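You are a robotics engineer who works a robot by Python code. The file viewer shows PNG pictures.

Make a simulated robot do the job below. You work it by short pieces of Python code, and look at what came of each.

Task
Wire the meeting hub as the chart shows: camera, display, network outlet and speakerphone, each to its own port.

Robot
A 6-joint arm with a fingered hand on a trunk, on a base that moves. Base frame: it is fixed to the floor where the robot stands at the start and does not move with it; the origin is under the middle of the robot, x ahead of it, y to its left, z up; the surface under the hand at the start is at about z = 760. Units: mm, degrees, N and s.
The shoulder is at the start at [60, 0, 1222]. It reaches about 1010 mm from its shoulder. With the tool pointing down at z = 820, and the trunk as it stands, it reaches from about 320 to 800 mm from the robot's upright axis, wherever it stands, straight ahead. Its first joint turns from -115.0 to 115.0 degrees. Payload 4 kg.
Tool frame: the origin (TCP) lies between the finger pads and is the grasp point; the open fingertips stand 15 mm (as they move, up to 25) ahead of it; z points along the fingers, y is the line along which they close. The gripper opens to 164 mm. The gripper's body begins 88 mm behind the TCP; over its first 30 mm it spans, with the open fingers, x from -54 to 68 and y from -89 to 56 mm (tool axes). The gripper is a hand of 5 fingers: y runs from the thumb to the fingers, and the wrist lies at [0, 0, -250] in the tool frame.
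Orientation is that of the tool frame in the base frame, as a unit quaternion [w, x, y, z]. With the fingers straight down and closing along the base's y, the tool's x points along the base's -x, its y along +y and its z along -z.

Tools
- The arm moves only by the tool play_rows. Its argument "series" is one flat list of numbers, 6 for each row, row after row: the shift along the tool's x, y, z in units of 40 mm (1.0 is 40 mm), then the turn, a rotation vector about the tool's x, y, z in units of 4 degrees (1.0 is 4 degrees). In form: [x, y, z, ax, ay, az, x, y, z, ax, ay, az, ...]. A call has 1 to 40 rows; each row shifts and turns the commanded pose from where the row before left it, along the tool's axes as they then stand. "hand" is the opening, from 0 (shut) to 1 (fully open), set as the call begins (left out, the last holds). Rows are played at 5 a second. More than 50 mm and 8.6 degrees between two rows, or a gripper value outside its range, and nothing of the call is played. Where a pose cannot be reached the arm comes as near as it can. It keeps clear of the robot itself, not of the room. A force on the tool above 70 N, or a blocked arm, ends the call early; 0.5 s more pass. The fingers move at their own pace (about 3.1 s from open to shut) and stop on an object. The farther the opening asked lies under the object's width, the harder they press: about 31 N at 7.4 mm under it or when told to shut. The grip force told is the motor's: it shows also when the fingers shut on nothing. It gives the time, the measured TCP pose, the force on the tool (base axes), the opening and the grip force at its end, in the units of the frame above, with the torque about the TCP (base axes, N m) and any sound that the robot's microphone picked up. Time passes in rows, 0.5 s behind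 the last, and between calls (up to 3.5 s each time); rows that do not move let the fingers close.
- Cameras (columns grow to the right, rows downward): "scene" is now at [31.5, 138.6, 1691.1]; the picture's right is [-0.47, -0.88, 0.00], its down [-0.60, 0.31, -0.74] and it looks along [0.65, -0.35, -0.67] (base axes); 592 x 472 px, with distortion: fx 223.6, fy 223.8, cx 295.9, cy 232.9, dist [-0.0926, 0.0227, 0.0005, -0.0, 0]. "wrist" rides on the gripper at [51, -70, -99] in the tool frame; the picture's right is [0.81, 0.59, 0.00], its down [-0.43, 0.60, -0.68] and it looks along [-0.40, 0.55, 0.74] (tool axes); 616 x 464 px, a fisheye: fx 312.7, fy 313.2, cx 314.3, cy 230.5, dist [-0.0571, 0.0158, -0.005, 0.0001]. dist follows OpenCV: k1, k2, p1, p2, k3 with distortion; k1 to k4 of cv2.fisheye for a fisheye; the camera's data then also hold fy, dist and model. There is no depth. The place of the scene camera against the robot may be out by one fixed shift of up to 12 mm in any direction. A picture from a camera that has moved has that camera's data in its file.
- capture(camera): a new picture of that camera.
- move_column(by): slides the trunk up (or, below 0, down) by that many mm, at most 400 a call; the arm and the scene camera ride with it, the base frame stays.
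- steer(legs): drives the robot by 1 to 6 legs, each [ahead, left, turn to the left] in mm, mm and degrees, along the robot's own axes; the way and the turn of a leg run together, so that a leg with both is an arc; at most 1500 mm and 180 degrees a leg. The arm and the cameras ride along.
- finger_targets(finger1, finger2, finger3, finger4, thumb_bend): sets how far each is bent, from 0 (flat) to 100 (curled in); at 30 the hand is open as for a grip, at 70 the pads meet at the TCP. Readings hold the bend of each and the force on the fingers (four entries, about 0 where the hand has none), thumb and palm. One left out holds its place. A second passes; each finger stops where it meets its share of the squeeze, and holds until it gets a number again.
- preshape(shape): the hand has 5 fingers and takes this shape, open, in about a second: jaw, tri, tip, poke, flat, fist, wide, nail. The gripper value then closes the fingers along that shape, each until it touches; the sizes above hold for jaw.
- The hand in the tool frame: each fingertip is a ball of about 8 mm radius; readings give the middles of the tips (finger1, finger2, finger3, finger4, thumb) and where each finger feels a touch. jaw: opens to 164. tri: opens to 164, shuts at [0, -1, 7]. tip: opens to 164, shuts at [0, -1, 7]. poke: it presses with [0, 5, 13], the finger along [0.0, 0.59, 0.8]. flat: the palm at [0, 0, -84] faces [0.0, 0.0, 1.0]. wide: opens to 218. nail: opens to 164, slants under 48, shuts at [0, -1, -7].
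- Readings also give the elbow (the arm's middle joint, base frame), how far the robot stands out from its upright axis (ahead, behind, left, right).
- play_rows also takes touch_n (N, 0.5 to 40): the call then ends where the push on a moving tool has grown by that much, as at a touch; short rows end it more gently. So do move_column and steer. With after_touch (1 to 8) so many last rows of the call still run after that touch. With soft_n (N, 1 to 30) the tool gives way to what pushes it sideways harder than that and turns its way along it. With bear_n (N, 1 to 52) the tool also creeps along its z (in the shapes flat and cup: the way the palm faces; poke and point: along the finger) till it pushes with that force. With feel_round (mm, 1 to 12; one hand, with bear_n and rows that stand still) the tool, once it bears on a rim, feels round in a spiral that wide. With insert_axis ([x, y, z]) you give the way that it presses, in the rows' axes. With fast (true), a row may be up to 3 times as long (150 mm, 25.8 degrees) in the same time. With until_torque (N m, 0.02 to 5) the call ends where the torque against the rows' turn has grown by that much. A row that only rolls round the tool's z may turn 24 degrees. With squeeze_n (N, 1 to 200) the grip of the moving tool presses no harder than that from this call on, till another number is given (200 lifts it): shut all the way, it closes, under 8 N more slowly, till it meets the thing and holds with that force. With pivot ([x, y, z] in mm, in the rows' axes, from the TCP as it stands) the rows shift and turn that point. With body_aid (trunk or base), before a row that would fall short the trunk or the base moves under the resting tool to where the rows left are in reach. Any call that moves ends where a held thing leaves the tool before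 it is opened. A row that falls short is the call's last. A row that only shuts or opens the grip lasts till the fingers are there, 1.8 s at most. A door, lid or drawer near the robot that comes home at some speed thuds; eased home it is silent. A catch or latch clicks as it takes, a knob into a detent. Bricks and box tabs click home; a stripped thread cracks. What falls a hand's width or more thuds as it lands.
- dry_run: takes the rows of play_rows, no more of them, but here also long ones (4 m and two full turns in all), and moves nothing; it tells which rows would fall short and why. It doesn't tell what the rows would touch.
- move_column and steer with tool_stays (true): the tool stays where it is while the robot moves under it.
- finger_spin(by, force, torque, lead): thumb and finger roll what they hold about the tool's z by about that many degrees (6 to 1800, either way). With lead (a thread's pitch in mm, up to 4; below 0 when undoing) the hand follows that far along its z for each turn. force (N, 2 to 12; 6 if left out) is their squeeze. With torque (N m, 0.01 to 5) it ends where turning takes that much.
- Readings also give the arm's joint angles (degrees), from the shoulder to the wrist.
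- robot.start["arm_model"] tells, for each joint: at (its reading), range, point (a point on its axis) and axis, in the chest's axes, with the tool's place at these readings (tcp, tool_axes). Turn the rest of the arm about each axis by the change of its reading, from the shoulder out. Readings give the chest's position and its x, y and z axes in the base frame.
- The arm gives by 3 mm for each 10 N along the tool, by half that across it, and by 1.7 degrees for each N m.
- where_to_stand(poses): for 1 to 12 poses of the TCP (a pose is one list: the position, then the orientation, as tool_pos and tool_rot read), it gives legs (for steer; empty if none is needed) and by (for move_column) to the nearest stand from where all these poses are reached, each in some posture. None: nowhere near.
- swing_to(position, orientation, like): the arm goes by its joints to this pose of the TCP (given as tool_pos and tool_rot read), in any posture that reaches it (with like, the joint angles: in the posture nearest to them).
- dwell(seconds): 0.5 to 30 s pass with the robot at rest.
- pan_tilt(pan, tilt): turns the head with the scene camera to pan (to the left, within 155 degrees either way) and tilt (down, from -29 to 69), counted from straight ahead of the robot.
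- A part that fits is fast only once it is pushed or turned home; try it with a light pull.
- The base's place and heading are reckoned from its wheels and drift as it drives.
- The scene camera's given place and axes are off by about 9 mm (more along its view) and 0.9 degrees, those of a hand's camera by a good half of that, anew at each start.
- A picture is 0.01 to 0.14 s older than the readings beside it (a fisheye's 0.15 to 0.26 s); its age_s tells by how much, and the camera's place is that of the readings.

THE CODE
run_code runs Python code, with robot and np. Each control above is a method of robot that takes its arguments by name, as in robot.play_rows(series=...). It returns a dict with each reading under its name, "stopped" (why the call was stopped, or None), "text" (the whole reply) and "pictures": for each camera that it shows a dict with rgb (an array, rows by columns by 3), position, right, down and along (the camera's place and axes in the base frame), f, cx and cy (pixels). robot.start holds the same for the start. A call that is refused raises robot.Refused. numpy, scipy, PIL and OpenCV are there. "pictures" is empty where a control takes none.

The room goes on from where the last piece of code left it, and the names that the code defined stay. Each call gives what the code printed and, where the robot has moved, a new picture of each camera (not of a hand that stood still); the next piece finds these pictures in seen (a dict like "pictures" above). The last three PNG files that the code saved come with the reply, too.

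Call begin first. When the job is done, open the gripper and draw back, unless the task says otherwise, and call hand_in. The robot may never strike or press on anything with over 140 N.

Request:
begin()

```text
The code runs in /workdir/runs/start0.
time_s: 0.0
tool_pos: [473.9, -130.6, 1071.3]
tool_rot: [-0.001, 0.0, 1.0, 0.0]
ft_force: [0.1, 0.0, -0.4]
wrist_torque: [-0.01, -0.03, 0.01]
grip_width: 163.9
gripper_force: 0.0
shape: jaw
bend: [30.0, 30.0, 30.0, 30.0, 30.0]
finger forces: [0.1, 0.1, 0.1, 0.1, 0.1, 0.0]
fingertips: [[85.2, -28.1, 6.8], [52.6, 73.5, 7.2], [-52.4, 72.9, 6.9], [-84.8, -28.7, 7.2], [-0.1, -89.8, 6.8]]
joint angles: [17.6, 10.9, 0.0, 120.8, 0.0, 48.4, -107.6]
elbow: [161.2, -33.0, 1560.3]
trunk travel left (down, up): [-750.0, 240.0]
robot x, y, heading: [-1.5, 0.9, 0.1]
stands out: [570.0, 308.0, 308.0, 308.0]
chest position: [1.1, 0.1, 1220.9]
chest axes: [[1.0, 0.0, -0.001], [0.0, 1.0, -0.0004], [0.001, 0.0004, 1.0]]
head pan, tilt: [-27.9, 42.3]
at 0 s; pictures: scene, wrist
```

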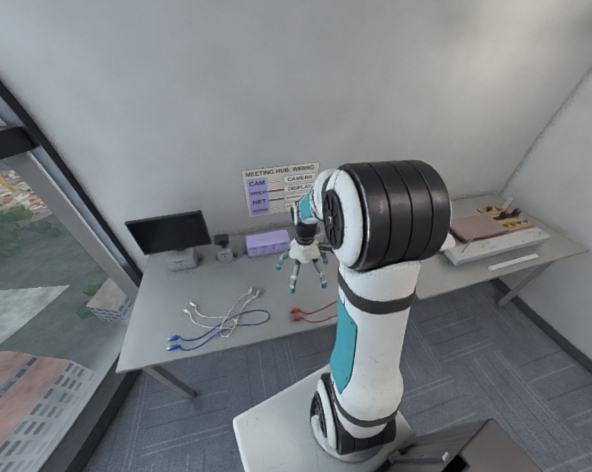

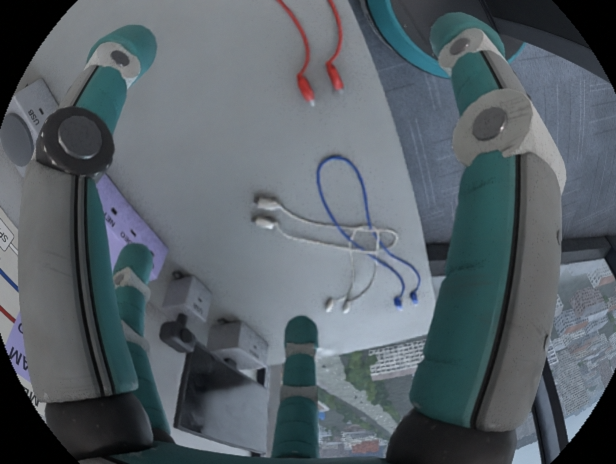

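```python
import cv2, numpy as np
from PIL import Image
s=robot.start
for k,v in s.items():
    if k!='pictures' and k!='text': print(k, v)
for c,p in s['pictures'].items():
    print(c,{k:(v if k!='rgb' else v.shape) for k,v in p.items()})
def save(p,name,scale=2,crop=None):
    im=p['rgb'] if isinstance(p,dict) else p
    if crop: im=im[crop[1]:crop[3],crop[0]:crop[2]]
    im=cv2.resize(np.ascontiguousarray(im),None,fx=scale,fy=scale,interpolation=cv2.INTER_CUBIC)
    Image.fromarray(im).save(name)
save(s['pictures']['scene'],'a.png',4,(110,140,400,380))
save(s['pictures']['wrist'],'b.png',2)
print([m for m in dir(robot) if not m.startswith('_')])
```

```text
stopped None
time_s 0.0
tool_pos [473.9, -130.6, 1071.3]
tool_rot [-0.001, 0.0, 1.0, 0.0]
ft_force [0.1, 0.0, -0.4]
wrist_torque [-0.01, -0.03, 0.01]
grip_width 163.9
gripper_force 0.0
shape jaw
bend [30.0, 30.0, 30.0, 30.0, 30.0]
finger forces [0.1, 0.1, 0.1, 0.1, 0.1, 0.0]
fingertips [[85.2, -28.1, 6.8], [52.6, 73.5, 7.2], [-52.4, 72.9, 6.9], [-84.8, -28.7, 7.2], [-0.1, -89.8, 6.8]]
joint angles [17.6, 10.9, 0.0, 120.8, 0.0, 48.4, -107.6]
elbow [161.2, -33.0, 1560.3]
trunk travel left (down, up) [-750.0, 240.0]
robot x, y, heading [-1.5, 0.9, 0.1]
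stands out [570.0, 308.0, 308.0, 308.0]
chest position [1.1, 0.1, 1220.9]
chest axes [[1.0, 0.0, -0.001], [0.0, 1.0, -0.0004], [0.001, 0.0004, 1.0]]
head pan, tilt [-27.9, 42.3]
arm_model {'at': [17.62, 10.86, 0.0, 120.78, 0.0, 48.36, -107.63], 'range': [[-112.0, 112.0], [-18.0, 155.0], [0.0, 0.0], [2.0, 147.0], [-164.0, 164.0], [-81.0, 81.0], [-172.0, 172.0]], 'point': [[58.9, -0.5, -99.6], [58.8, -0.5, 0.4], [77.7, -6.6, 104.3], [158.2, -32.3, 339.6], [275.1, -69.4, 282.9], [471.1, -131.5, 100.4], [471.2, -131.5, 30.4]], 'axis': [[0.001, 0.0004, -1.0], [0.3027, 0.9531, 0.0007], [0.0, 0.0, 0.0], [0.3027, 0.9531, 0.0007], [0.713, -0.226, -0.6638], [0.3028, 0.9531, 0.0007], [0.0011, 0.0004, -1.0]], 'slides': [False, False, False, False, False, False, False], 'tcp': [471.4, -131.4, -149.6], 'tool_axes': [[-1.0, -0.0001, -0.0011], [-0.0001, 1.0, 0.0004], [0.0011, 0.0004, -1.0]]}
scene {'position': array([  31.5,  138.6, 1691.1]), 'right': array([-4.675e-01, -8.840e-01,  8.000e-04]), 'down': array([-0.5961,  0.3146, -0.7387]), 'along': array([ 0.6527, -0.3459, -0.674 ]), 'f': 223.6, 'cx': 295.9, 'cy': 232.9, 'fy': 223.8, 'dist': array([-0.0926,  0.0227,  0.0005, -0.    ,  0.    ]), 'model': 'radial', 'age_s': 0.045, 'rgb': (472, 592, 3)}
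wrist {'position': array([ 423.7, -200. , 1169.3]), 'right': array([-8.091e-01,  5.878e-01,  5.000e-04]), 'down': array([0.4331, 0.5955, 0.6767]), 'along': array([ 0.3974,  0.5477, -0.7363]), 'f': 312.7, 'cx': 314.3, 'cy': 230.5, 'fy': 313.2, 'dist': array([-0.0571,  0.0158, -0.005 ,  0.0001]), 'model': 'fisheye', 'age_s': 0.25, 'rgb': (464, 616, 3)}
['Refused', 'start']
at 0 s; pictures: a.png, b.png
```

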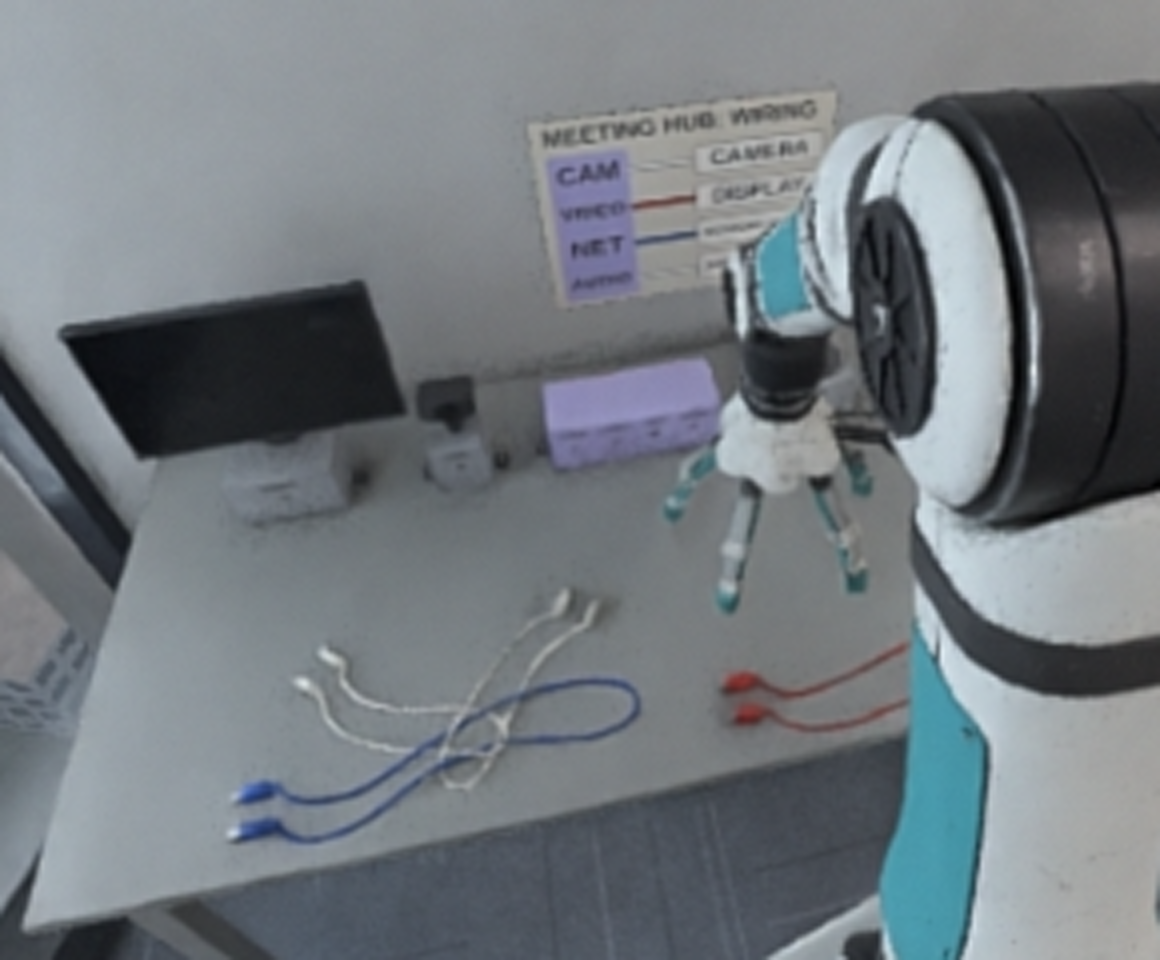

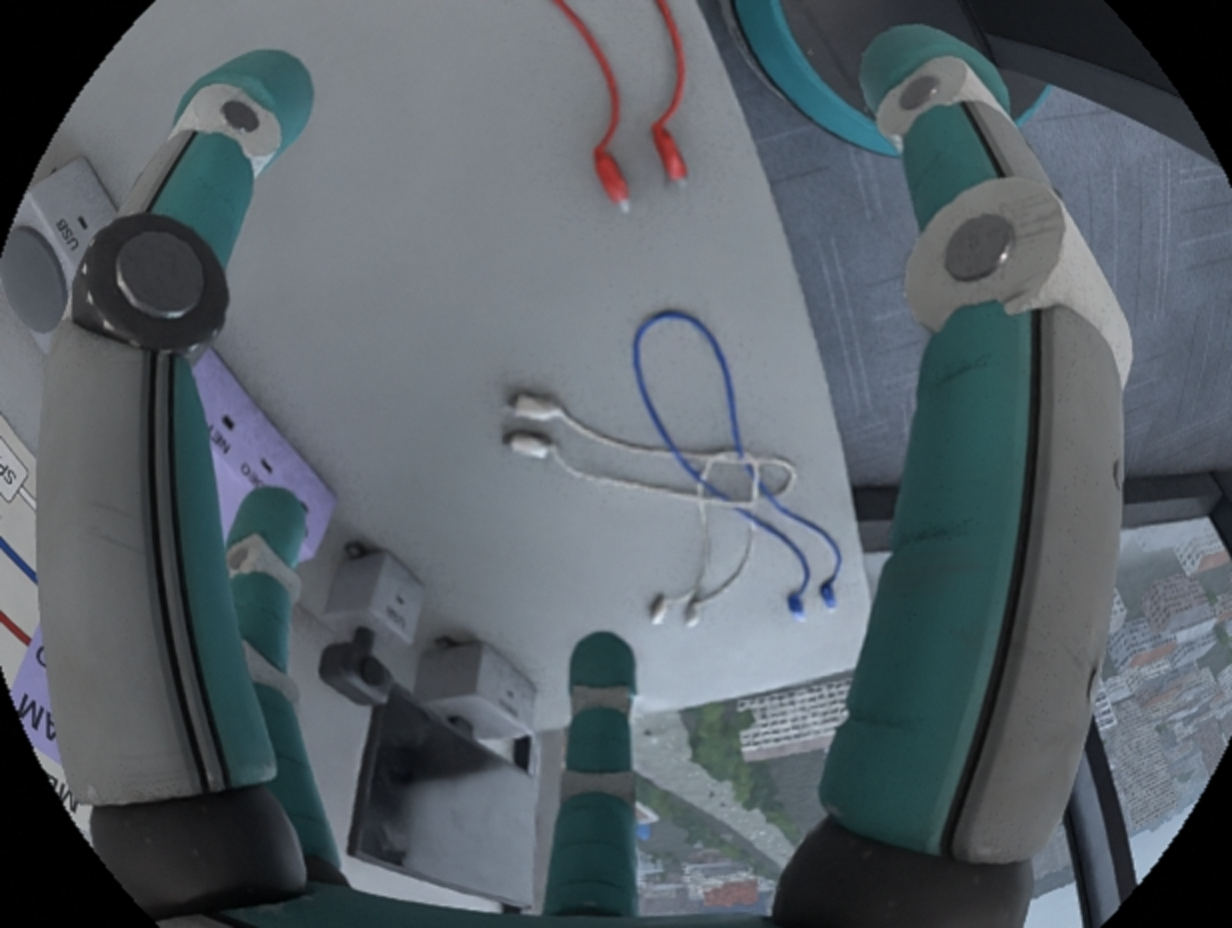

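```python
lib = r'''
import cv2, numpy as np, pickle, os
from PIL import Image
from scipy.spatial.transform import Rotation as Ro
np.set_printoptions(precision=2,suppress=True,linewidth=160)
def q2R(q): return Ro.from_quat([q[1],q[2],q[3],q[0]]).as_matrix()
def R2q(R):
    q=Ro.from_matrix(R).as_quat(); return [float(q[3]),float(q[0]),float(q[1]),float(q[2])]
def unit(v): v=np.array(v,float); return v/np.linalg.norm(v)
def camR(p):
    M=np.array([p['right'],p['down'],p['along']],float).T
    u,s,vt=np.linalg.svd(M); return u@vt
def Kof(p): return np.array([[p['f'],0,p['cx']],[0,p['fy'],p['cy']],[0,0,1.]])
def raycam(p,uv):
    uv=np.array(uv,float).reshape(-1,2)
    if p['model']=='fisheye':
        x=(uv[:,0]-p['cx'])/p['f']; y=(uv[:,1]-p['cy'])/p['fy']
        td=np.hypot(x,y); t=td.copy(); k=p['dist']
        for i in range(20):
            t=td/(1+k[0]*t**2+k[1]*t**4+k[2]*t**6+k[3]*t**8)
        s=np.sin(t)/np.maximum(td,1e-9)
        d=np.c_[x*s,y*s,np.cos(t)]
    else:
        n=cv2.undistortPointsIter(uv.reshape(-1,1,2),Kof(p),np.array(p['dist'],float),None,None,(cv2.TERM_CRITERIA_COUNT,100,0)).reshape(-1,2)
        d=np.c_[n,np.ones(len(n))]; d/=np.linalg.norm(d,axis=1)[:,None]
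    return d
def ray(p,uv): return raycam(p,uv)@camR(p).T
def projcam(p,c):
    c=np.array(c,float).reshape(-1,3)
    k=p['dist']
    if p['model']=='fisheye':
        r=np.hypot(c[:,0],c[:,1]); t=np.arctan2(r,c[:,2])
        td=t*(1+k[0]*t**2+k[1]*t**4+k[2]*t**6+k[3]*t**8)
        s=td/np.maximum(r,1e-9)
        return np.c_[c[:,0]*s*p['f']+p['cx'],c[:,1]*s*p['fy']+p['cy']]
    x=c[:,0]/c[:,2]; y=c[:,1]/c[:,2]; r2=x*x+y*y
    g=1+k[0]*r2+k[1]*r2**2+k[4]*r2**3
    xd=x*g+2*k[2]*x*y+k[3]*(r2+2*x*x); yd=y*g+k[2]*(r2+2*y*y)+2*k[3]*x*y
    return np.c_[xd*p['f']+p['cx'],yd*p['fy']+p['cy']]
def proj(p,X):
    X=np.array(X,float).reshape(-1,3)
    return projcam(p,(X-p['position'])@camR(p))
def onplane(p,uv,z=760,ax=2):
    d=ray(p,uv); o=np.array(p['position'],float)
    return o+d*((z-o[ax])/d[:,ax])[:,None]
def tri(obs):
    A=np.zeros((3,3)); b=np.zeros(3)
    for p,uv in obs:
        d=ray(p,uv)[0]; M=np.eye(3)-np.outer(d,d); A+=M; b+=M@np.array(p['position'])
    X=np.linalg.solve(A,b)
    return X,[np.round(proj(p,X)[0]-np.array(uv),1).tolist() for p,uv in obs]
def save(p,name,scale=2,crop=None,grid=0):
    im=p['rgb'] if isinstance(p,dict) else p
    x0=y0=0
    if crop:
        x0,y0=max(0,int(crop[0])),max(0,int(crop[1])); im=im[y0:int(crop[3]),x0:int(crop[2])]
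    h,w=im.shape[:2]
    im=cv2.resize(np.ascontiguousarray(im),None,fx=scale,fy=scale,interpolation=cv2.INTER_CUBIC)
    if grid:
        for x in range((x0//grid+1)*grid,x0+w,grid):
            X=int((x-x0+.5)*scale); cv2.line(im,(X,0),(X,8),(255,255,0),1); cv2.putText(im,str(x),(X-12,20),0,.4,(255,255,0),1)
        for y in range((y0//grid+1)*grid,y0+h,grid):
            Y=int((y-y0+.5)*scale); cv2.line(im,(0,Y),(8,Y),(255,255,0),1); cv2.putText(im,str(y),(10,Y+4),0,.4,(255,255,0),1)
    if name: Image.fromarray(im).save(name)
    return im
def ortho(p,o,ex,ey,w,h,res,name=None):
    # image: pixel (i,j) -> o+ex*i*res+ey*j*res
    i,j=np.meshgrid(np.arange(int(w/res)),np.arange(int(h/res)))
    X=np.array(o,float)+np.outer(i.ravel()*res,ex)+np.outer(j.ravel()*res,ey)
    uv=proj(p,X).astype(np.float32)
    im=cv2.remap(p['rgb'],uv[:,0].reshape(i.shape),uv[:,1].reshape(i.shape),cv2.INTER_CUBIC)
    if name: Image.fromarray(im).save(name)
    return im
def topview(p,x0,x1,y0,y1,z,res,name=None,g=50):
    im=ortho(p,[x1,y1,z],[0,-1,0],[-1,0,0],y1-y0,x1-x0,res)
    for y in range(int(np.ceil(y0/g))*g,int(y1),g):
        X=int((y1-y)/res); cv2.line(im,(X,0),(X,8),(255,255,0),1); cv2.putText(im,str(y),(X-14,20),0,.4,(255,255,0),1)
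        for x in range(int(np.ceil(x0/g))*g,int(x1),g):
            cv2.circle(im,(X,int((x1-x)/res)),1,(255,255,0),-1)
    for x in range(int(np.ceil(x0/g))*g,int(x1),g):
        Y=int((x1-x)/res); cv2.line(im,(0,Y),(8,Y),(255,255,0),1); cv2.putText(im,str(x),(10,Y+4),0,.4,(255,255,0),1)
    if name: Image.fromarray(im).save(name)
    return im
'''
open('lib.py','w').write(lib); exec(lib)
P=robot.start['pictures']
topview(P['scene'],250,1000,-700,700,760,1.2,'a.png',100)
topview(P['wrist'],250,1000,-700,700,760,1.2,'b.png',100)
```

```text
at 0 s; pictures: a.png, b.png
```

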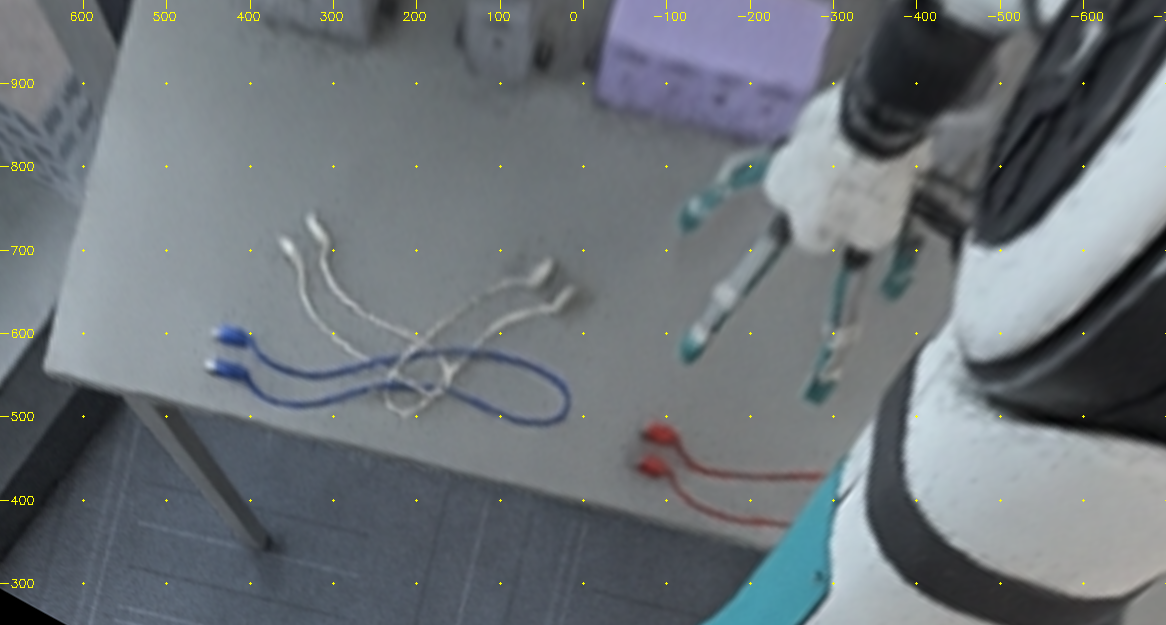

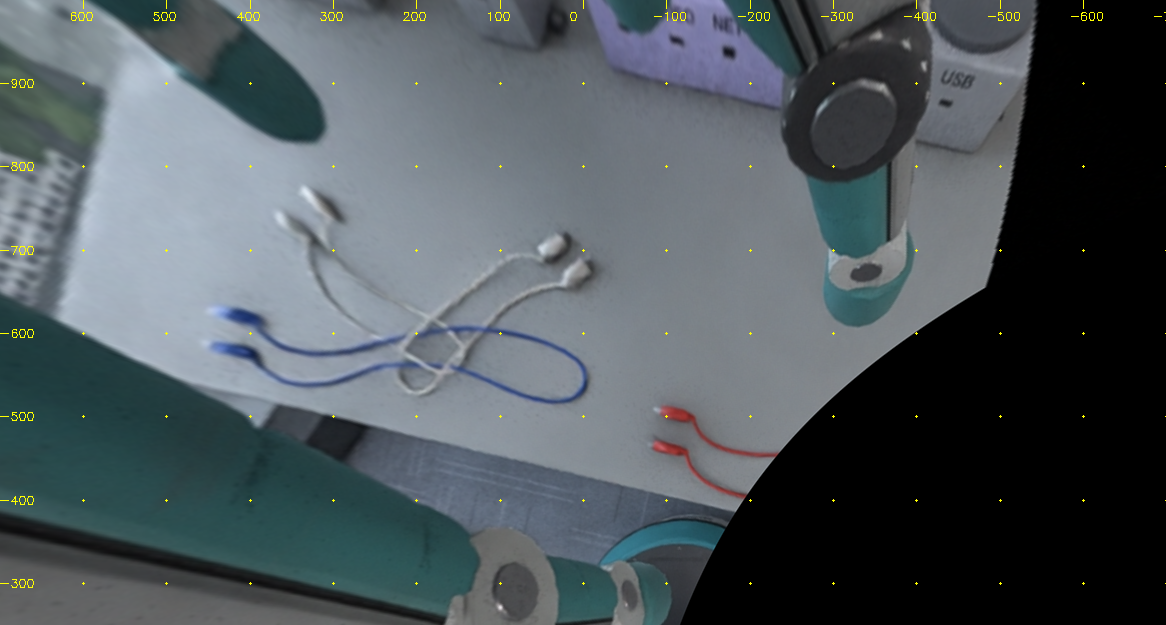

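```python
lib2 = r'''
ST={'r':robot.start}
def upd(r):
    if 'tool_pos' in r: ST['r']=r
    return r
def pose():
    r=ST['r']; return np.array(r['tool_pos'],float), q2R(r['tool_rot'])
def brief(r=None):
    r=r or ST['r']
    R=q2R(r['tool_rot'])
    print('t',r['time_s'],'pos',r['tool_pos'],'x',R[:,0].round(3).tolist(),'z',R[:,2].round(3).tolist(),'F',r['ft_force'],'w',r['grip_width'],'gf',r['gripper_force'],'J',r['joint angles'],'STOP:' ,r['stopped'])
def rows_to(p0,R0,p1,R1,step=40,astep=7,n=None):
    p1=np.array(p1,float)
    rv=Ro.from_matrix(R0.T@R1).as_rotvec(); ang=np.degrees(np.linalg.norm(rv))
    if n is None: n=max(1,int(np.ceil(max(np.linalg.norm(p1-p0)/step,ang/astep))))
    rows=[]; R=R0.copy(); dR=Ro.from_rotvec(rv/n).as_matrix()
    for i in range(n):
        rows.append(list(R.T@((p1-p0)/n)/40)+list(np.degrees(rv/n)/4)); R=R@dR
    return rows
def flat(rows): return [float(x) for r in rows for x in r]
def play(rows,**k): return upd(robot.play_rows(series=flat(rows),**k))
Z=[0]*6
def go(p=None,R=None,step=40,astep=7,tail=0,show=True,**k):
    p0,R0=pose()
    if p is None: p=p0
    if R is None: R=R0
    rows=rows_to(p0,R0,p,R,step,astep)+[Z]*tail
    while rows:
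        r=play(rows[:40],**k); rows=rows[40:]
        if r['stopped']: break
    if show: brief()
    return r
def dry(p,R):
    p0,R0=pose()
    r=robot.dry_run(series=flat(rows_to(p0,R0,p,R,60,10)))
    return r['text']
def Rz(a): return Ro.from_euler('z',a,degrees=True).as_matrix()
def Ry(a): return Ro.from_euler('y',a,degrees=True).as_matrix()
def Rx(a): return Ro.from_euler('x',a,degrees=True).as_matrix()
RD=np.diag([-1.,1,-1])
SHOTS=[]
def cap(cam='wrist'):
    r=robot.capture(camera=cam); p=dict(r['pictures'][cam]); upd(r)
    p['tp'],p['tR']=pose(); p['id']=len(SHOTS); p['cam']=cam; p['read']={k:v for k,v in ST['r'].items() if k not in('pictures','text')}; SHOTS.append(p)
    return p
'''
open('lib2.py','w').write(lib2); exec(lib2)
for sh in ['tri','tip','nail']:
    r=upd(robot.preshape(shape=sh)); print(sh,r['fingertips'],r['bend'])
r=play([Z]*8,hand=0.2); print(r['text'])
r=robot.capture(camera='wrist'); print(r['text'], r.keys())
```

```text
tri [[111.7, -36.6, -10.1], [52.6, 73.5, 7.2], [-52.4, 72.9, 6.9], [-112.0, -36.2, -9.5], [-0.1, -89.8, 6.8]] [0.0, 30.0, 30.0, 0.0, 22.0]
tip [[112.6, -37.3, -11.0], [52.6, 73.5, 7.2], [-52.4, 72.9, 6.9], [-113.1, -37.3, -10.7], [-0.1, -89.8, 6.8]] [0.0, 30.0, 30.0, 0.0, 30.0]
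nail [[112.6, -37.3, -11.0], [52.6, 73.5, 7.2], [-52.4, 72.9, 6.9], [-113.1, -37.3, -10.7], [-0.1, -89.8, 6.8]] [0.0, 30.0, 30.0, 0.0, 30.0]
time_s: 7.6
tool_pos: [472.3, -131.4, 1071.5]
tool_rot: [-0.001, 0.0, 1.0, 0.0]
ft_force: [-0.2, -0.6, 0.7]
mean force: [0.04, 0.02, 0.05]
wrist_torque: [-0.01, 0.01, 0.02]
grip_width: 32.6
gripper_force: 0.1
shape: nail
bend: [0.0, 68.0, 68.0, 0.0, 56.0]
finger forces: [0.0, 0.1, 0.0, 0.0, 0.1, 0.0]
fingertips: [[113.8, -35.7, -10.4], [13.6, 20.7, -7.0], [-13.5, 20.4, -7.3], [-112.4, -35.3, -10.6], [-0.3, -24.4, -6.9]]
joint angles: [17.7, 10.7, 0.0, 120.9, 0.0, 48.5, -107.7]
elbow: [157.7, -31.4, 1561.0]
joints allow a turn about the tool's z of: [280.0, -60.0]
trunk travel left (down, up): [-750.0, 240.0]
robot x, y, heading: [-1.5, 0.9, 0.1]
stands out: [599.0, 308.0, 308.0, 308.0]
chest position: [1.1, -0.0, 1220.9]
chest axes: [[1.0, 0.0, -0.001], [0.0, 1.0, -0.0004], [0.001, 0.0004, 1.0]]
head pan, tilt: [-27.9, 42.3]
taken dict_keys(['stopped', 'text', 'taken', 'pictures'])
at 8 s; pictures: scene, wrist
```

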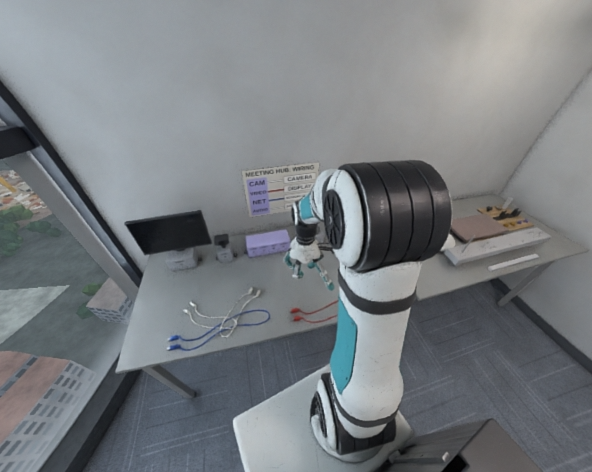

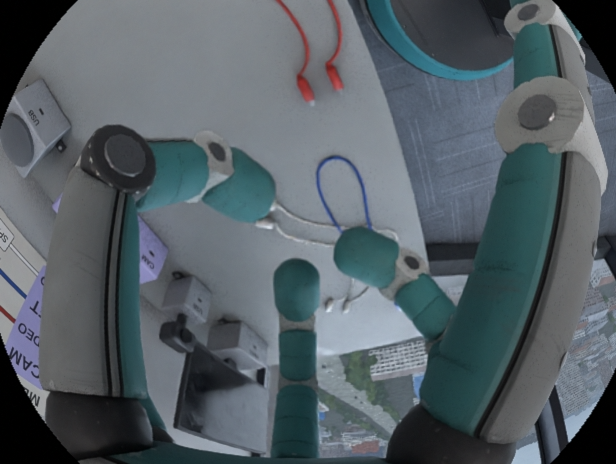

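```python
lib3=r'''
def cap(cam='wrist'):
    r=robot.capture(camera=cam); p=dict(r['pictures'][cam])
    p['tp'],p['tR']=pose(); p['id']=len(SHOTS); p['cam']=cam; p['read']={k:v for k,v in ST['r'].items() if k not in('pictures','text')}; SHOTS.append(p)
    return p
def rest(t=0.5): return upd(robot.dwell(seconds=t))
def snap(cam='wrist'):
    rest(); return cap(cam)
def up(p,name,scale=2):
    Image.fromarray(cv2.resize(np.ascontiguousarray(p['rgb'][::-1,::-1]),None,fx=scale,fy=scale,interpolation=cv2.INTER_CUBIC)).save(name)
'''
exec(lib3)
upd(robot.preshape(shape='wide'))
R=Rz(-67)@Ry(0)@RD
R=Rz(-13)@Ry(-15)@Rz(13)@R
print(dry([620,-150,1020],R))
go([620,-150,1020],R)
p=snap(); up(p,'a.png'); print(p['position'],p['along'])
```

```text
every row is in reach
fingertips at the last pose, as now bent (base frame): [[544.0, -61.0, 1006.0], [676.0, -49.0, 1039.0], [727.0, -175.0, 1060.0], [627.0, -266.0, 1041.0], [515.0, -195.0, 1007.0]]
t 11.0 pos [619.4, -149.8, 1020.6] x [-0.369, 0.917, -0.154] z [0.253, -0.06, -0.966] F [-0.4, 0.3, 0.8] w 216.5 gf 0.0 J [15.3, 27.2, 0.0, 107.1, 1.1, 30.6, -39.1] STOP: None
[ 513.3 -125.5 1093.6] [ 0.82 -0.19 -0.54]
at 12 s; pictures: scene, wrist, a.png
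```

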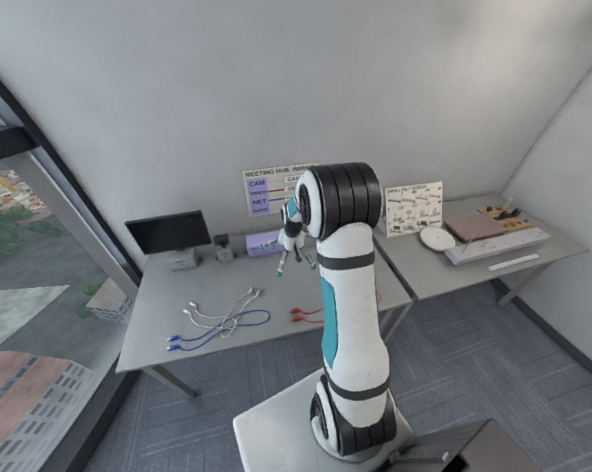

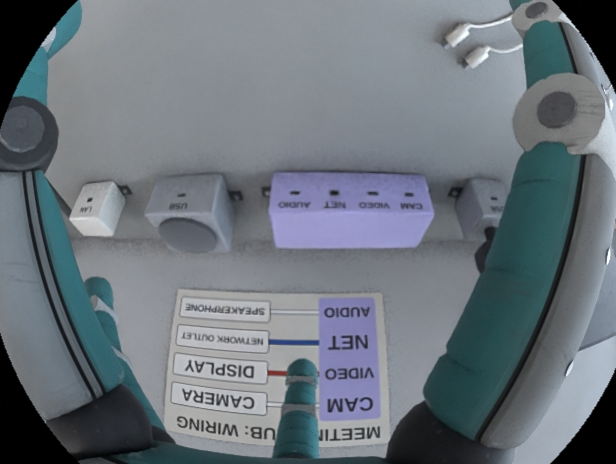

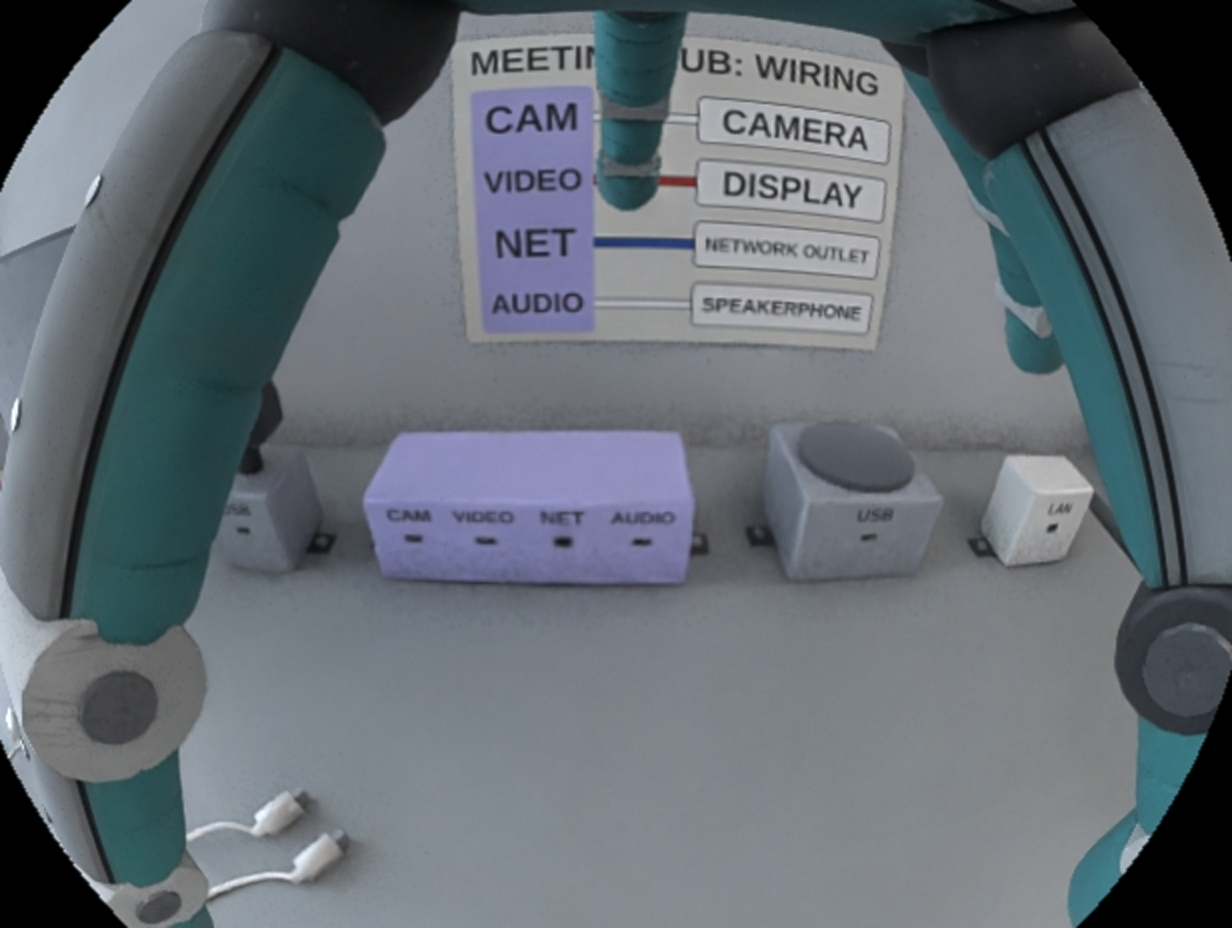

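```python
topview(p,550,1100,-800,400,760,1.0,'a.png',100)
R=Rz(-13)@RD
go([620,-20,900],Rz(-20)@RD)
p=snap(); up(p,'b.png')
topview(p,400,850,-150,500,760,.6,'c.png',50)
```

```text
t 13.7 pos [621.7, -18.0, 901.3] x [-0.938, 0.347, -0.002] z [0.002, -0.0, -1.0] F [0.0, -0.6, 0.1] w 216.5 gf 0.0 J [2.0, 44.9, 0.0, 96.4, 0.0, 38.5, -71.8] STOP: None
at 14 s; pictures: scene, wrist, a.png, b.png, c.png
```

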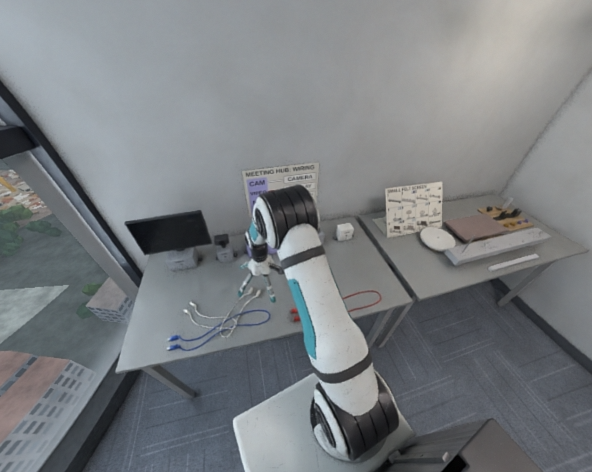

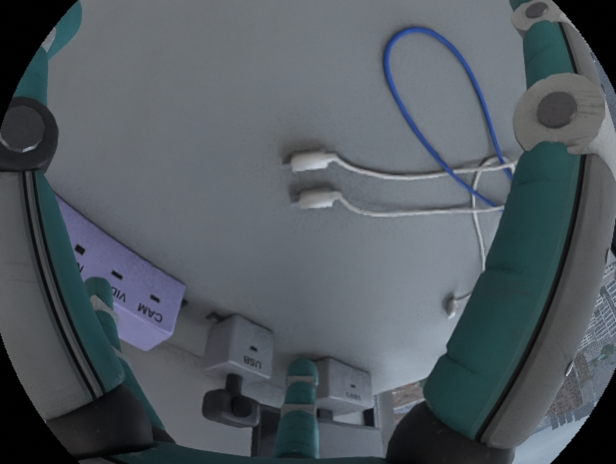

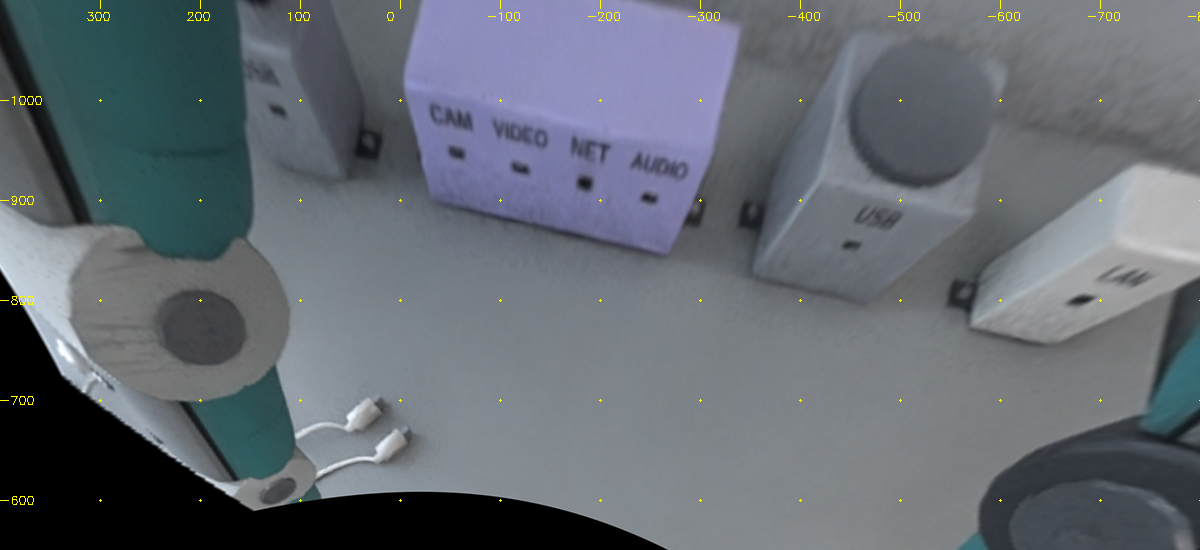

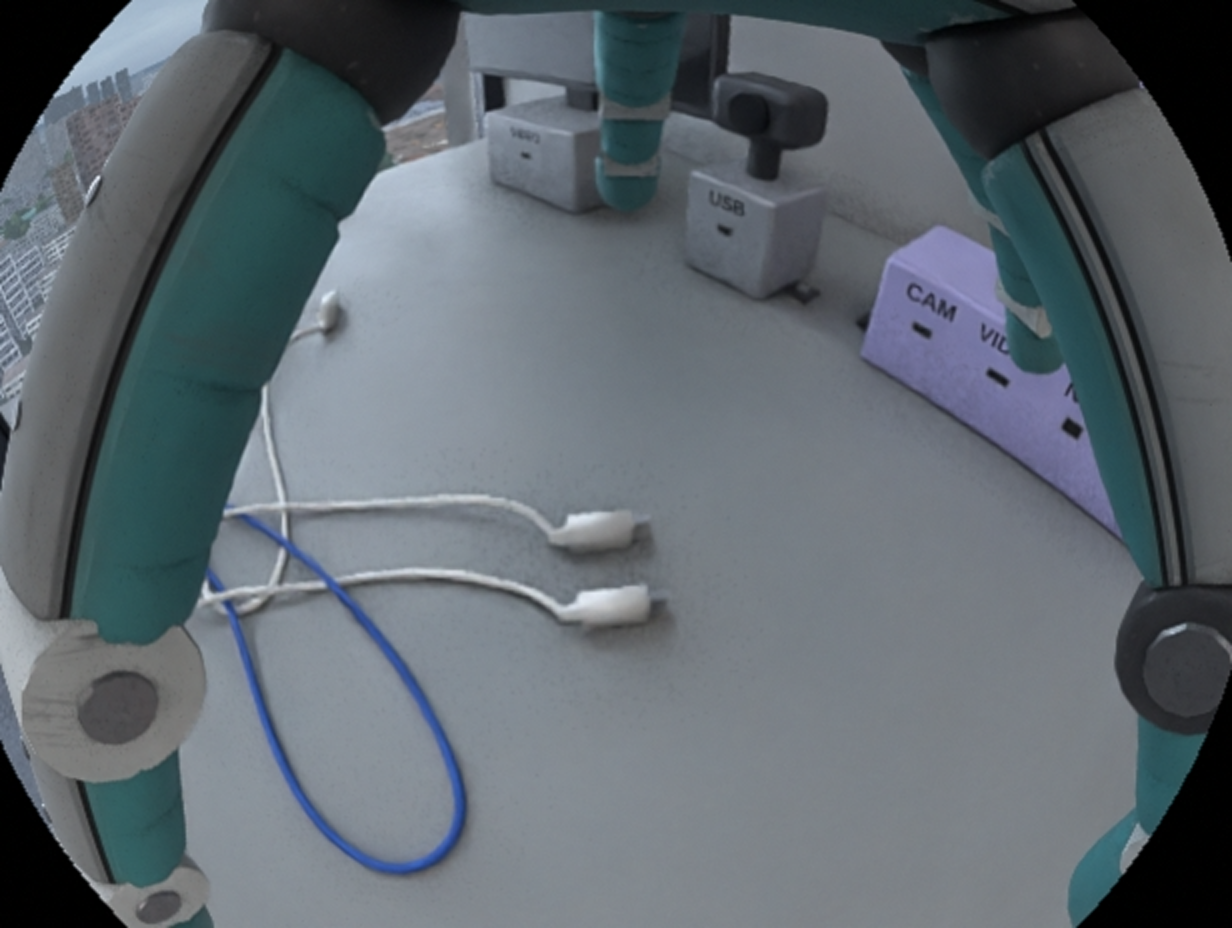

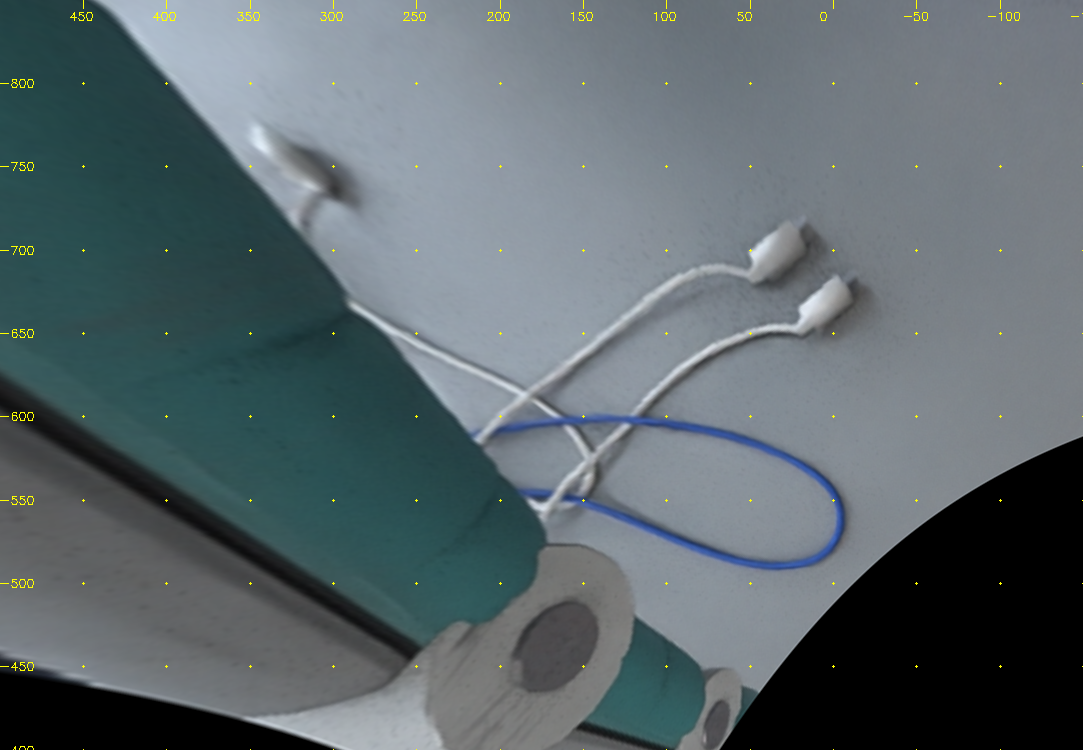

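```python
R=Rz(-20)@RD
go([540,130,850],R)
p=snap(); up(p,'a.png')
go([600,280,880],Rz(-10)@RD)
p2=snap(); up(p2,'b.png')
topview(p,450,750,0,350,762,.35,'c.png',50)
```

```text
t 15.8 pos [540.7, 126.3, 848.3] x [-0.94, 0.341, -0.005] z [0.007, 0.003, -1.0] F [-0.4, -1.0, -0.5] w 216.5 gf 0.1 J [-14.7, 45.1, 0.0, 108.3, 0.1, 26.1, -55.5] STOP: None
t 17.8 pos [599.3, 281.7, 878.3] x [-0.985, 0.173, 0.006] z [-0.006, -0.003, -1.0] F [-0.1, 0.5, 0.8] w 216.5 gf 0.1 J [-27.6, 53.2, 0.0, 84.4, -0.1, 42.7, -52.5] STOP: None
at 18 s; pictures: scene, wrist, a.png, b.png, c.png
```

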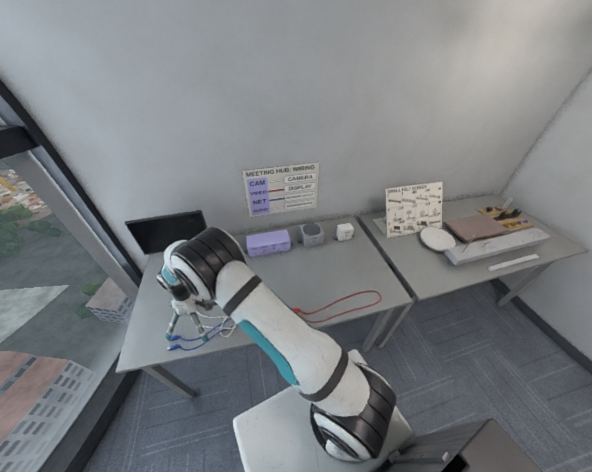

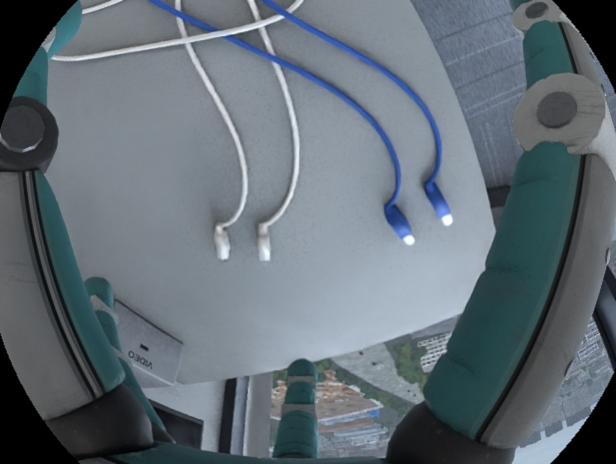

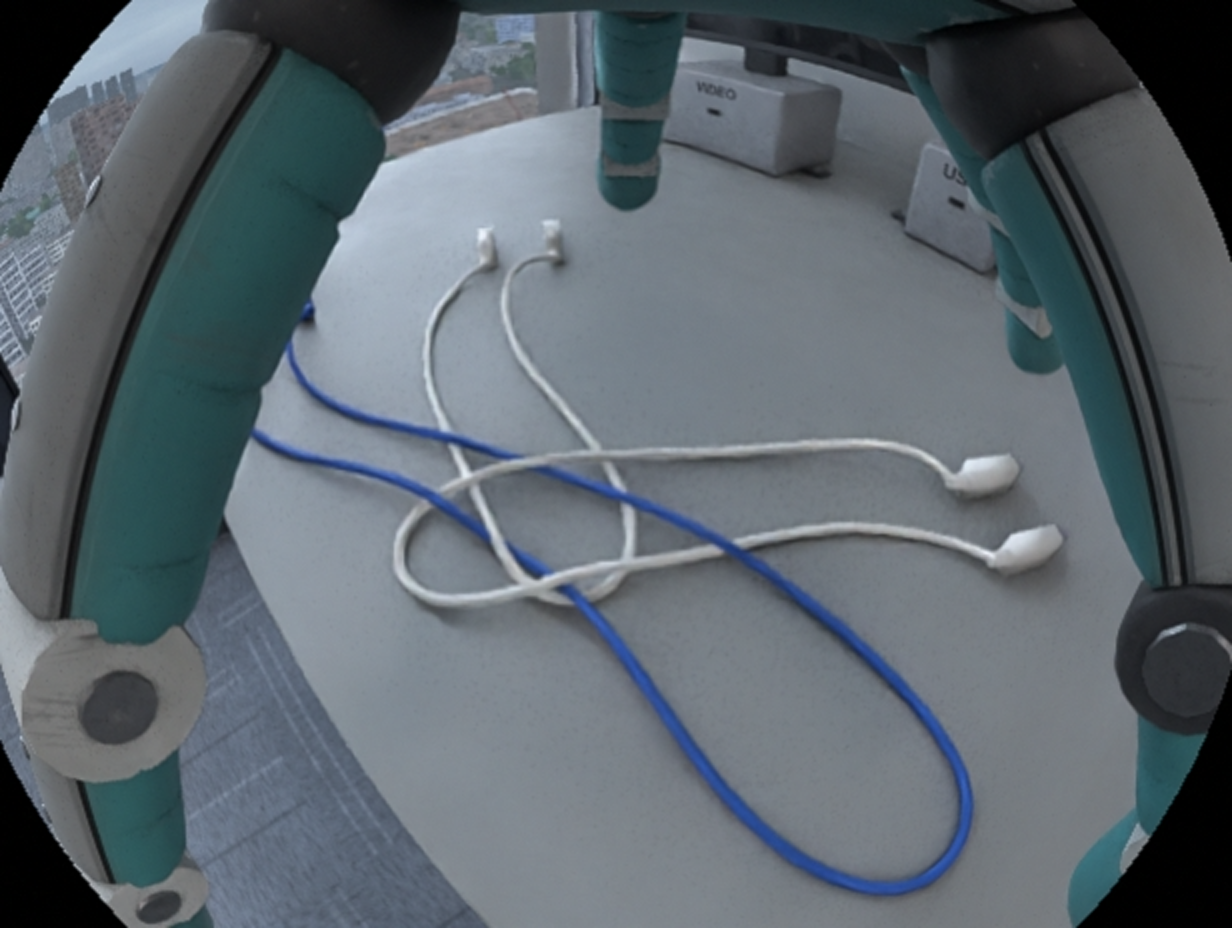

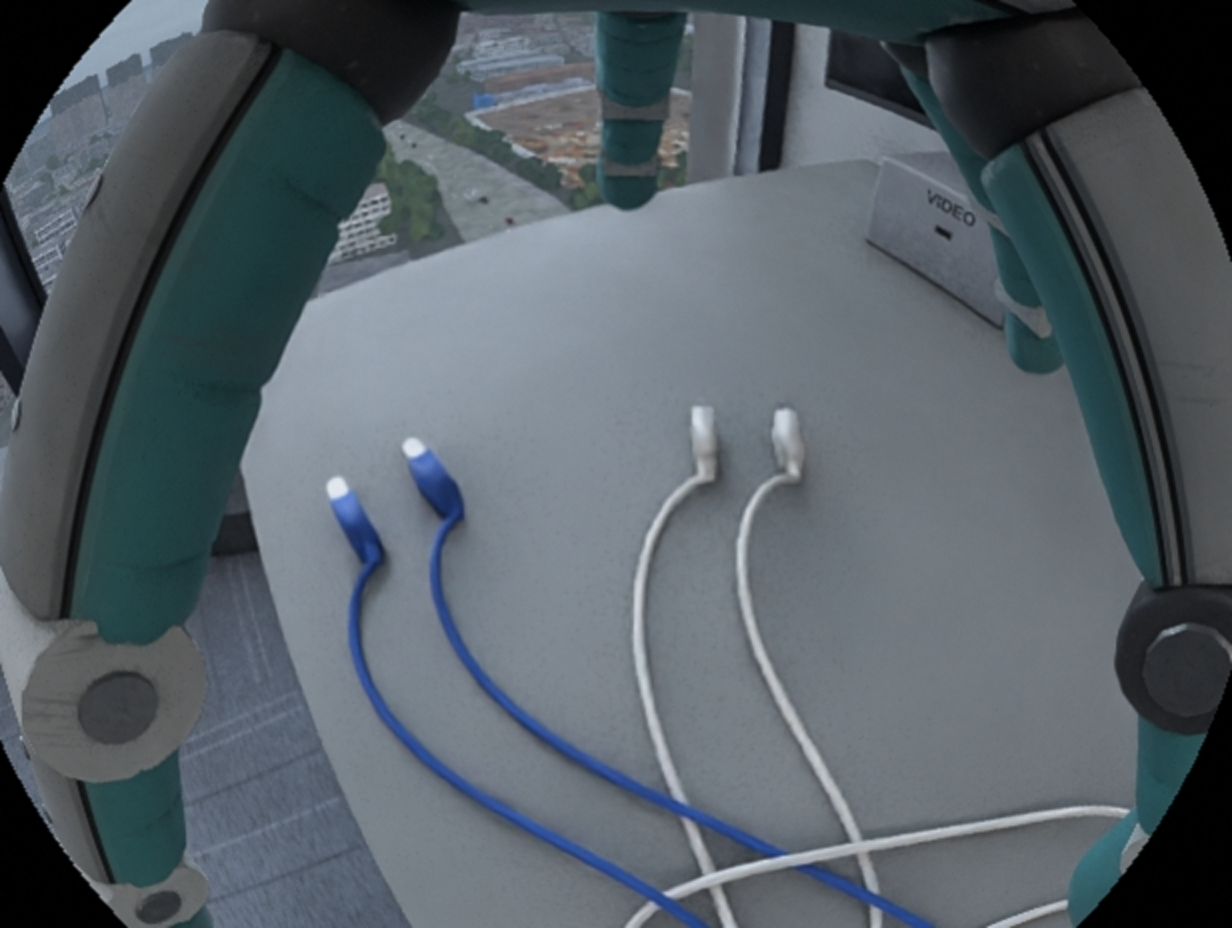

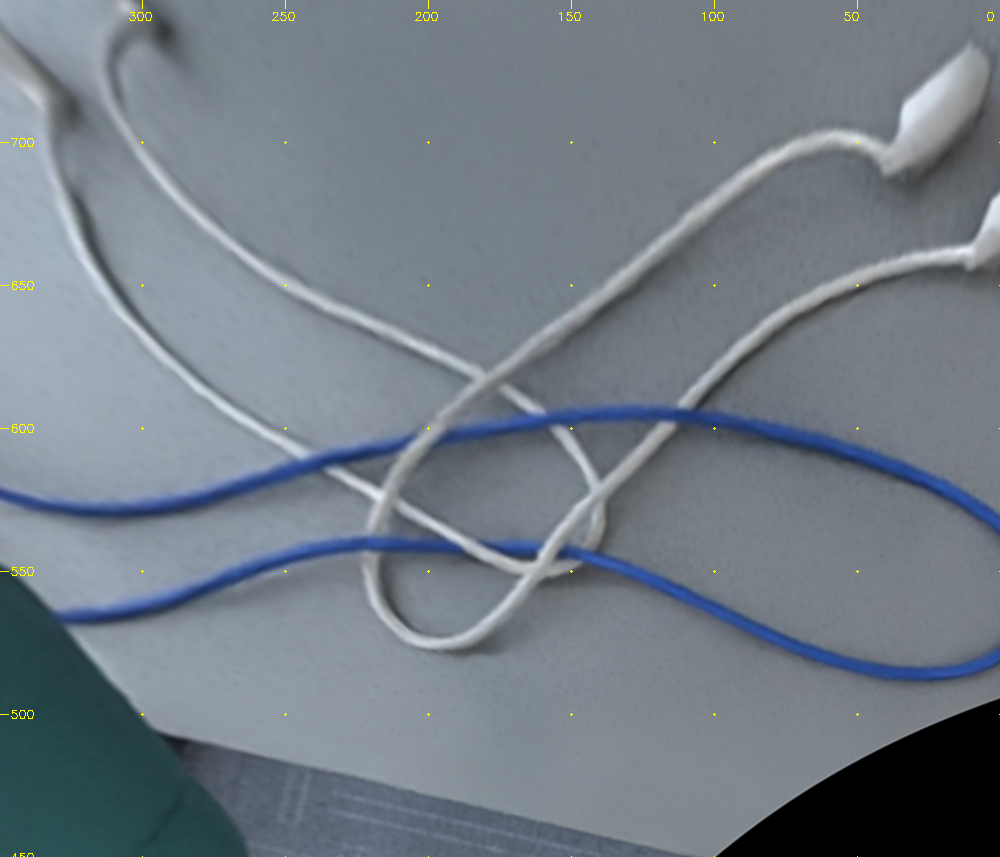

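```python
go([560,200,1000],Rz(-10)@RD)
R=Rz(-10)@RD
print(dry([450,200,1000],Rz(-110)@RD))
go([450,200,1000],Rz(-110)@RD)
print(dry([450,200,1000],Rz(-205)@RD))
go([450,200,1000],Rz(-205)@RD)
p=snap(); up(p,'a.png')
```

```text
t 19.5 pos [558.8, 198.7, 1001.2] x [-0.985, 0.171, 0.0] z [0.0, 0.002, -1.0] F [0.1, 0.6, 0.8] w 216.5 gf 0.1 J [-21.5, 31.1, 0.0, 102.6, 0.1, 46.2, -58.6] STOP: None
every row is in reach
fingertips at the last pose, as now bent (base frame): [[455.0, 319.0, 1012.0], [564.0, 234.0, 1012.0], [516.0, 103.0, 1012.0], [378.0, 108.0, 1012.0], [341.0, 241.0, 1014.0]]
t 22.8 pos [450.4, 200.9, 1000.3] x [0.344, 0.939, -0.001] z [0.001, -0.002, -1.0] F [0.3, 0.9, -0.8] w 216.5 gf 0.1 J [-27.2, 19.2, 0.0, 122.0, -0.2, 38.5, 47.4] STOP: None
every row is in reach
fingertips at the last pose, as now bent (base frame): [[567.0, 185.0, 1011.0], [473.0, 84.0, 1011.0], [346.0, 144.0, 1011.0], [364.0, 280.0, 1012.0], [499.0, 305.0, 1014.0]]
t 25.9 pos [450.2, 200.1, 1000.3] x [0.903, -0.429, -0.003] z [-0.001, 0.004, -1.0] F [-0.2, 0.5, -0.9] w 216.5 gf 0.0 J [-26.8, 19.3, 0.0, 122.1, 0.5, 38.5, 141.9] STOP: None
at 26 s; pictures: scene, wrist, a.png
```

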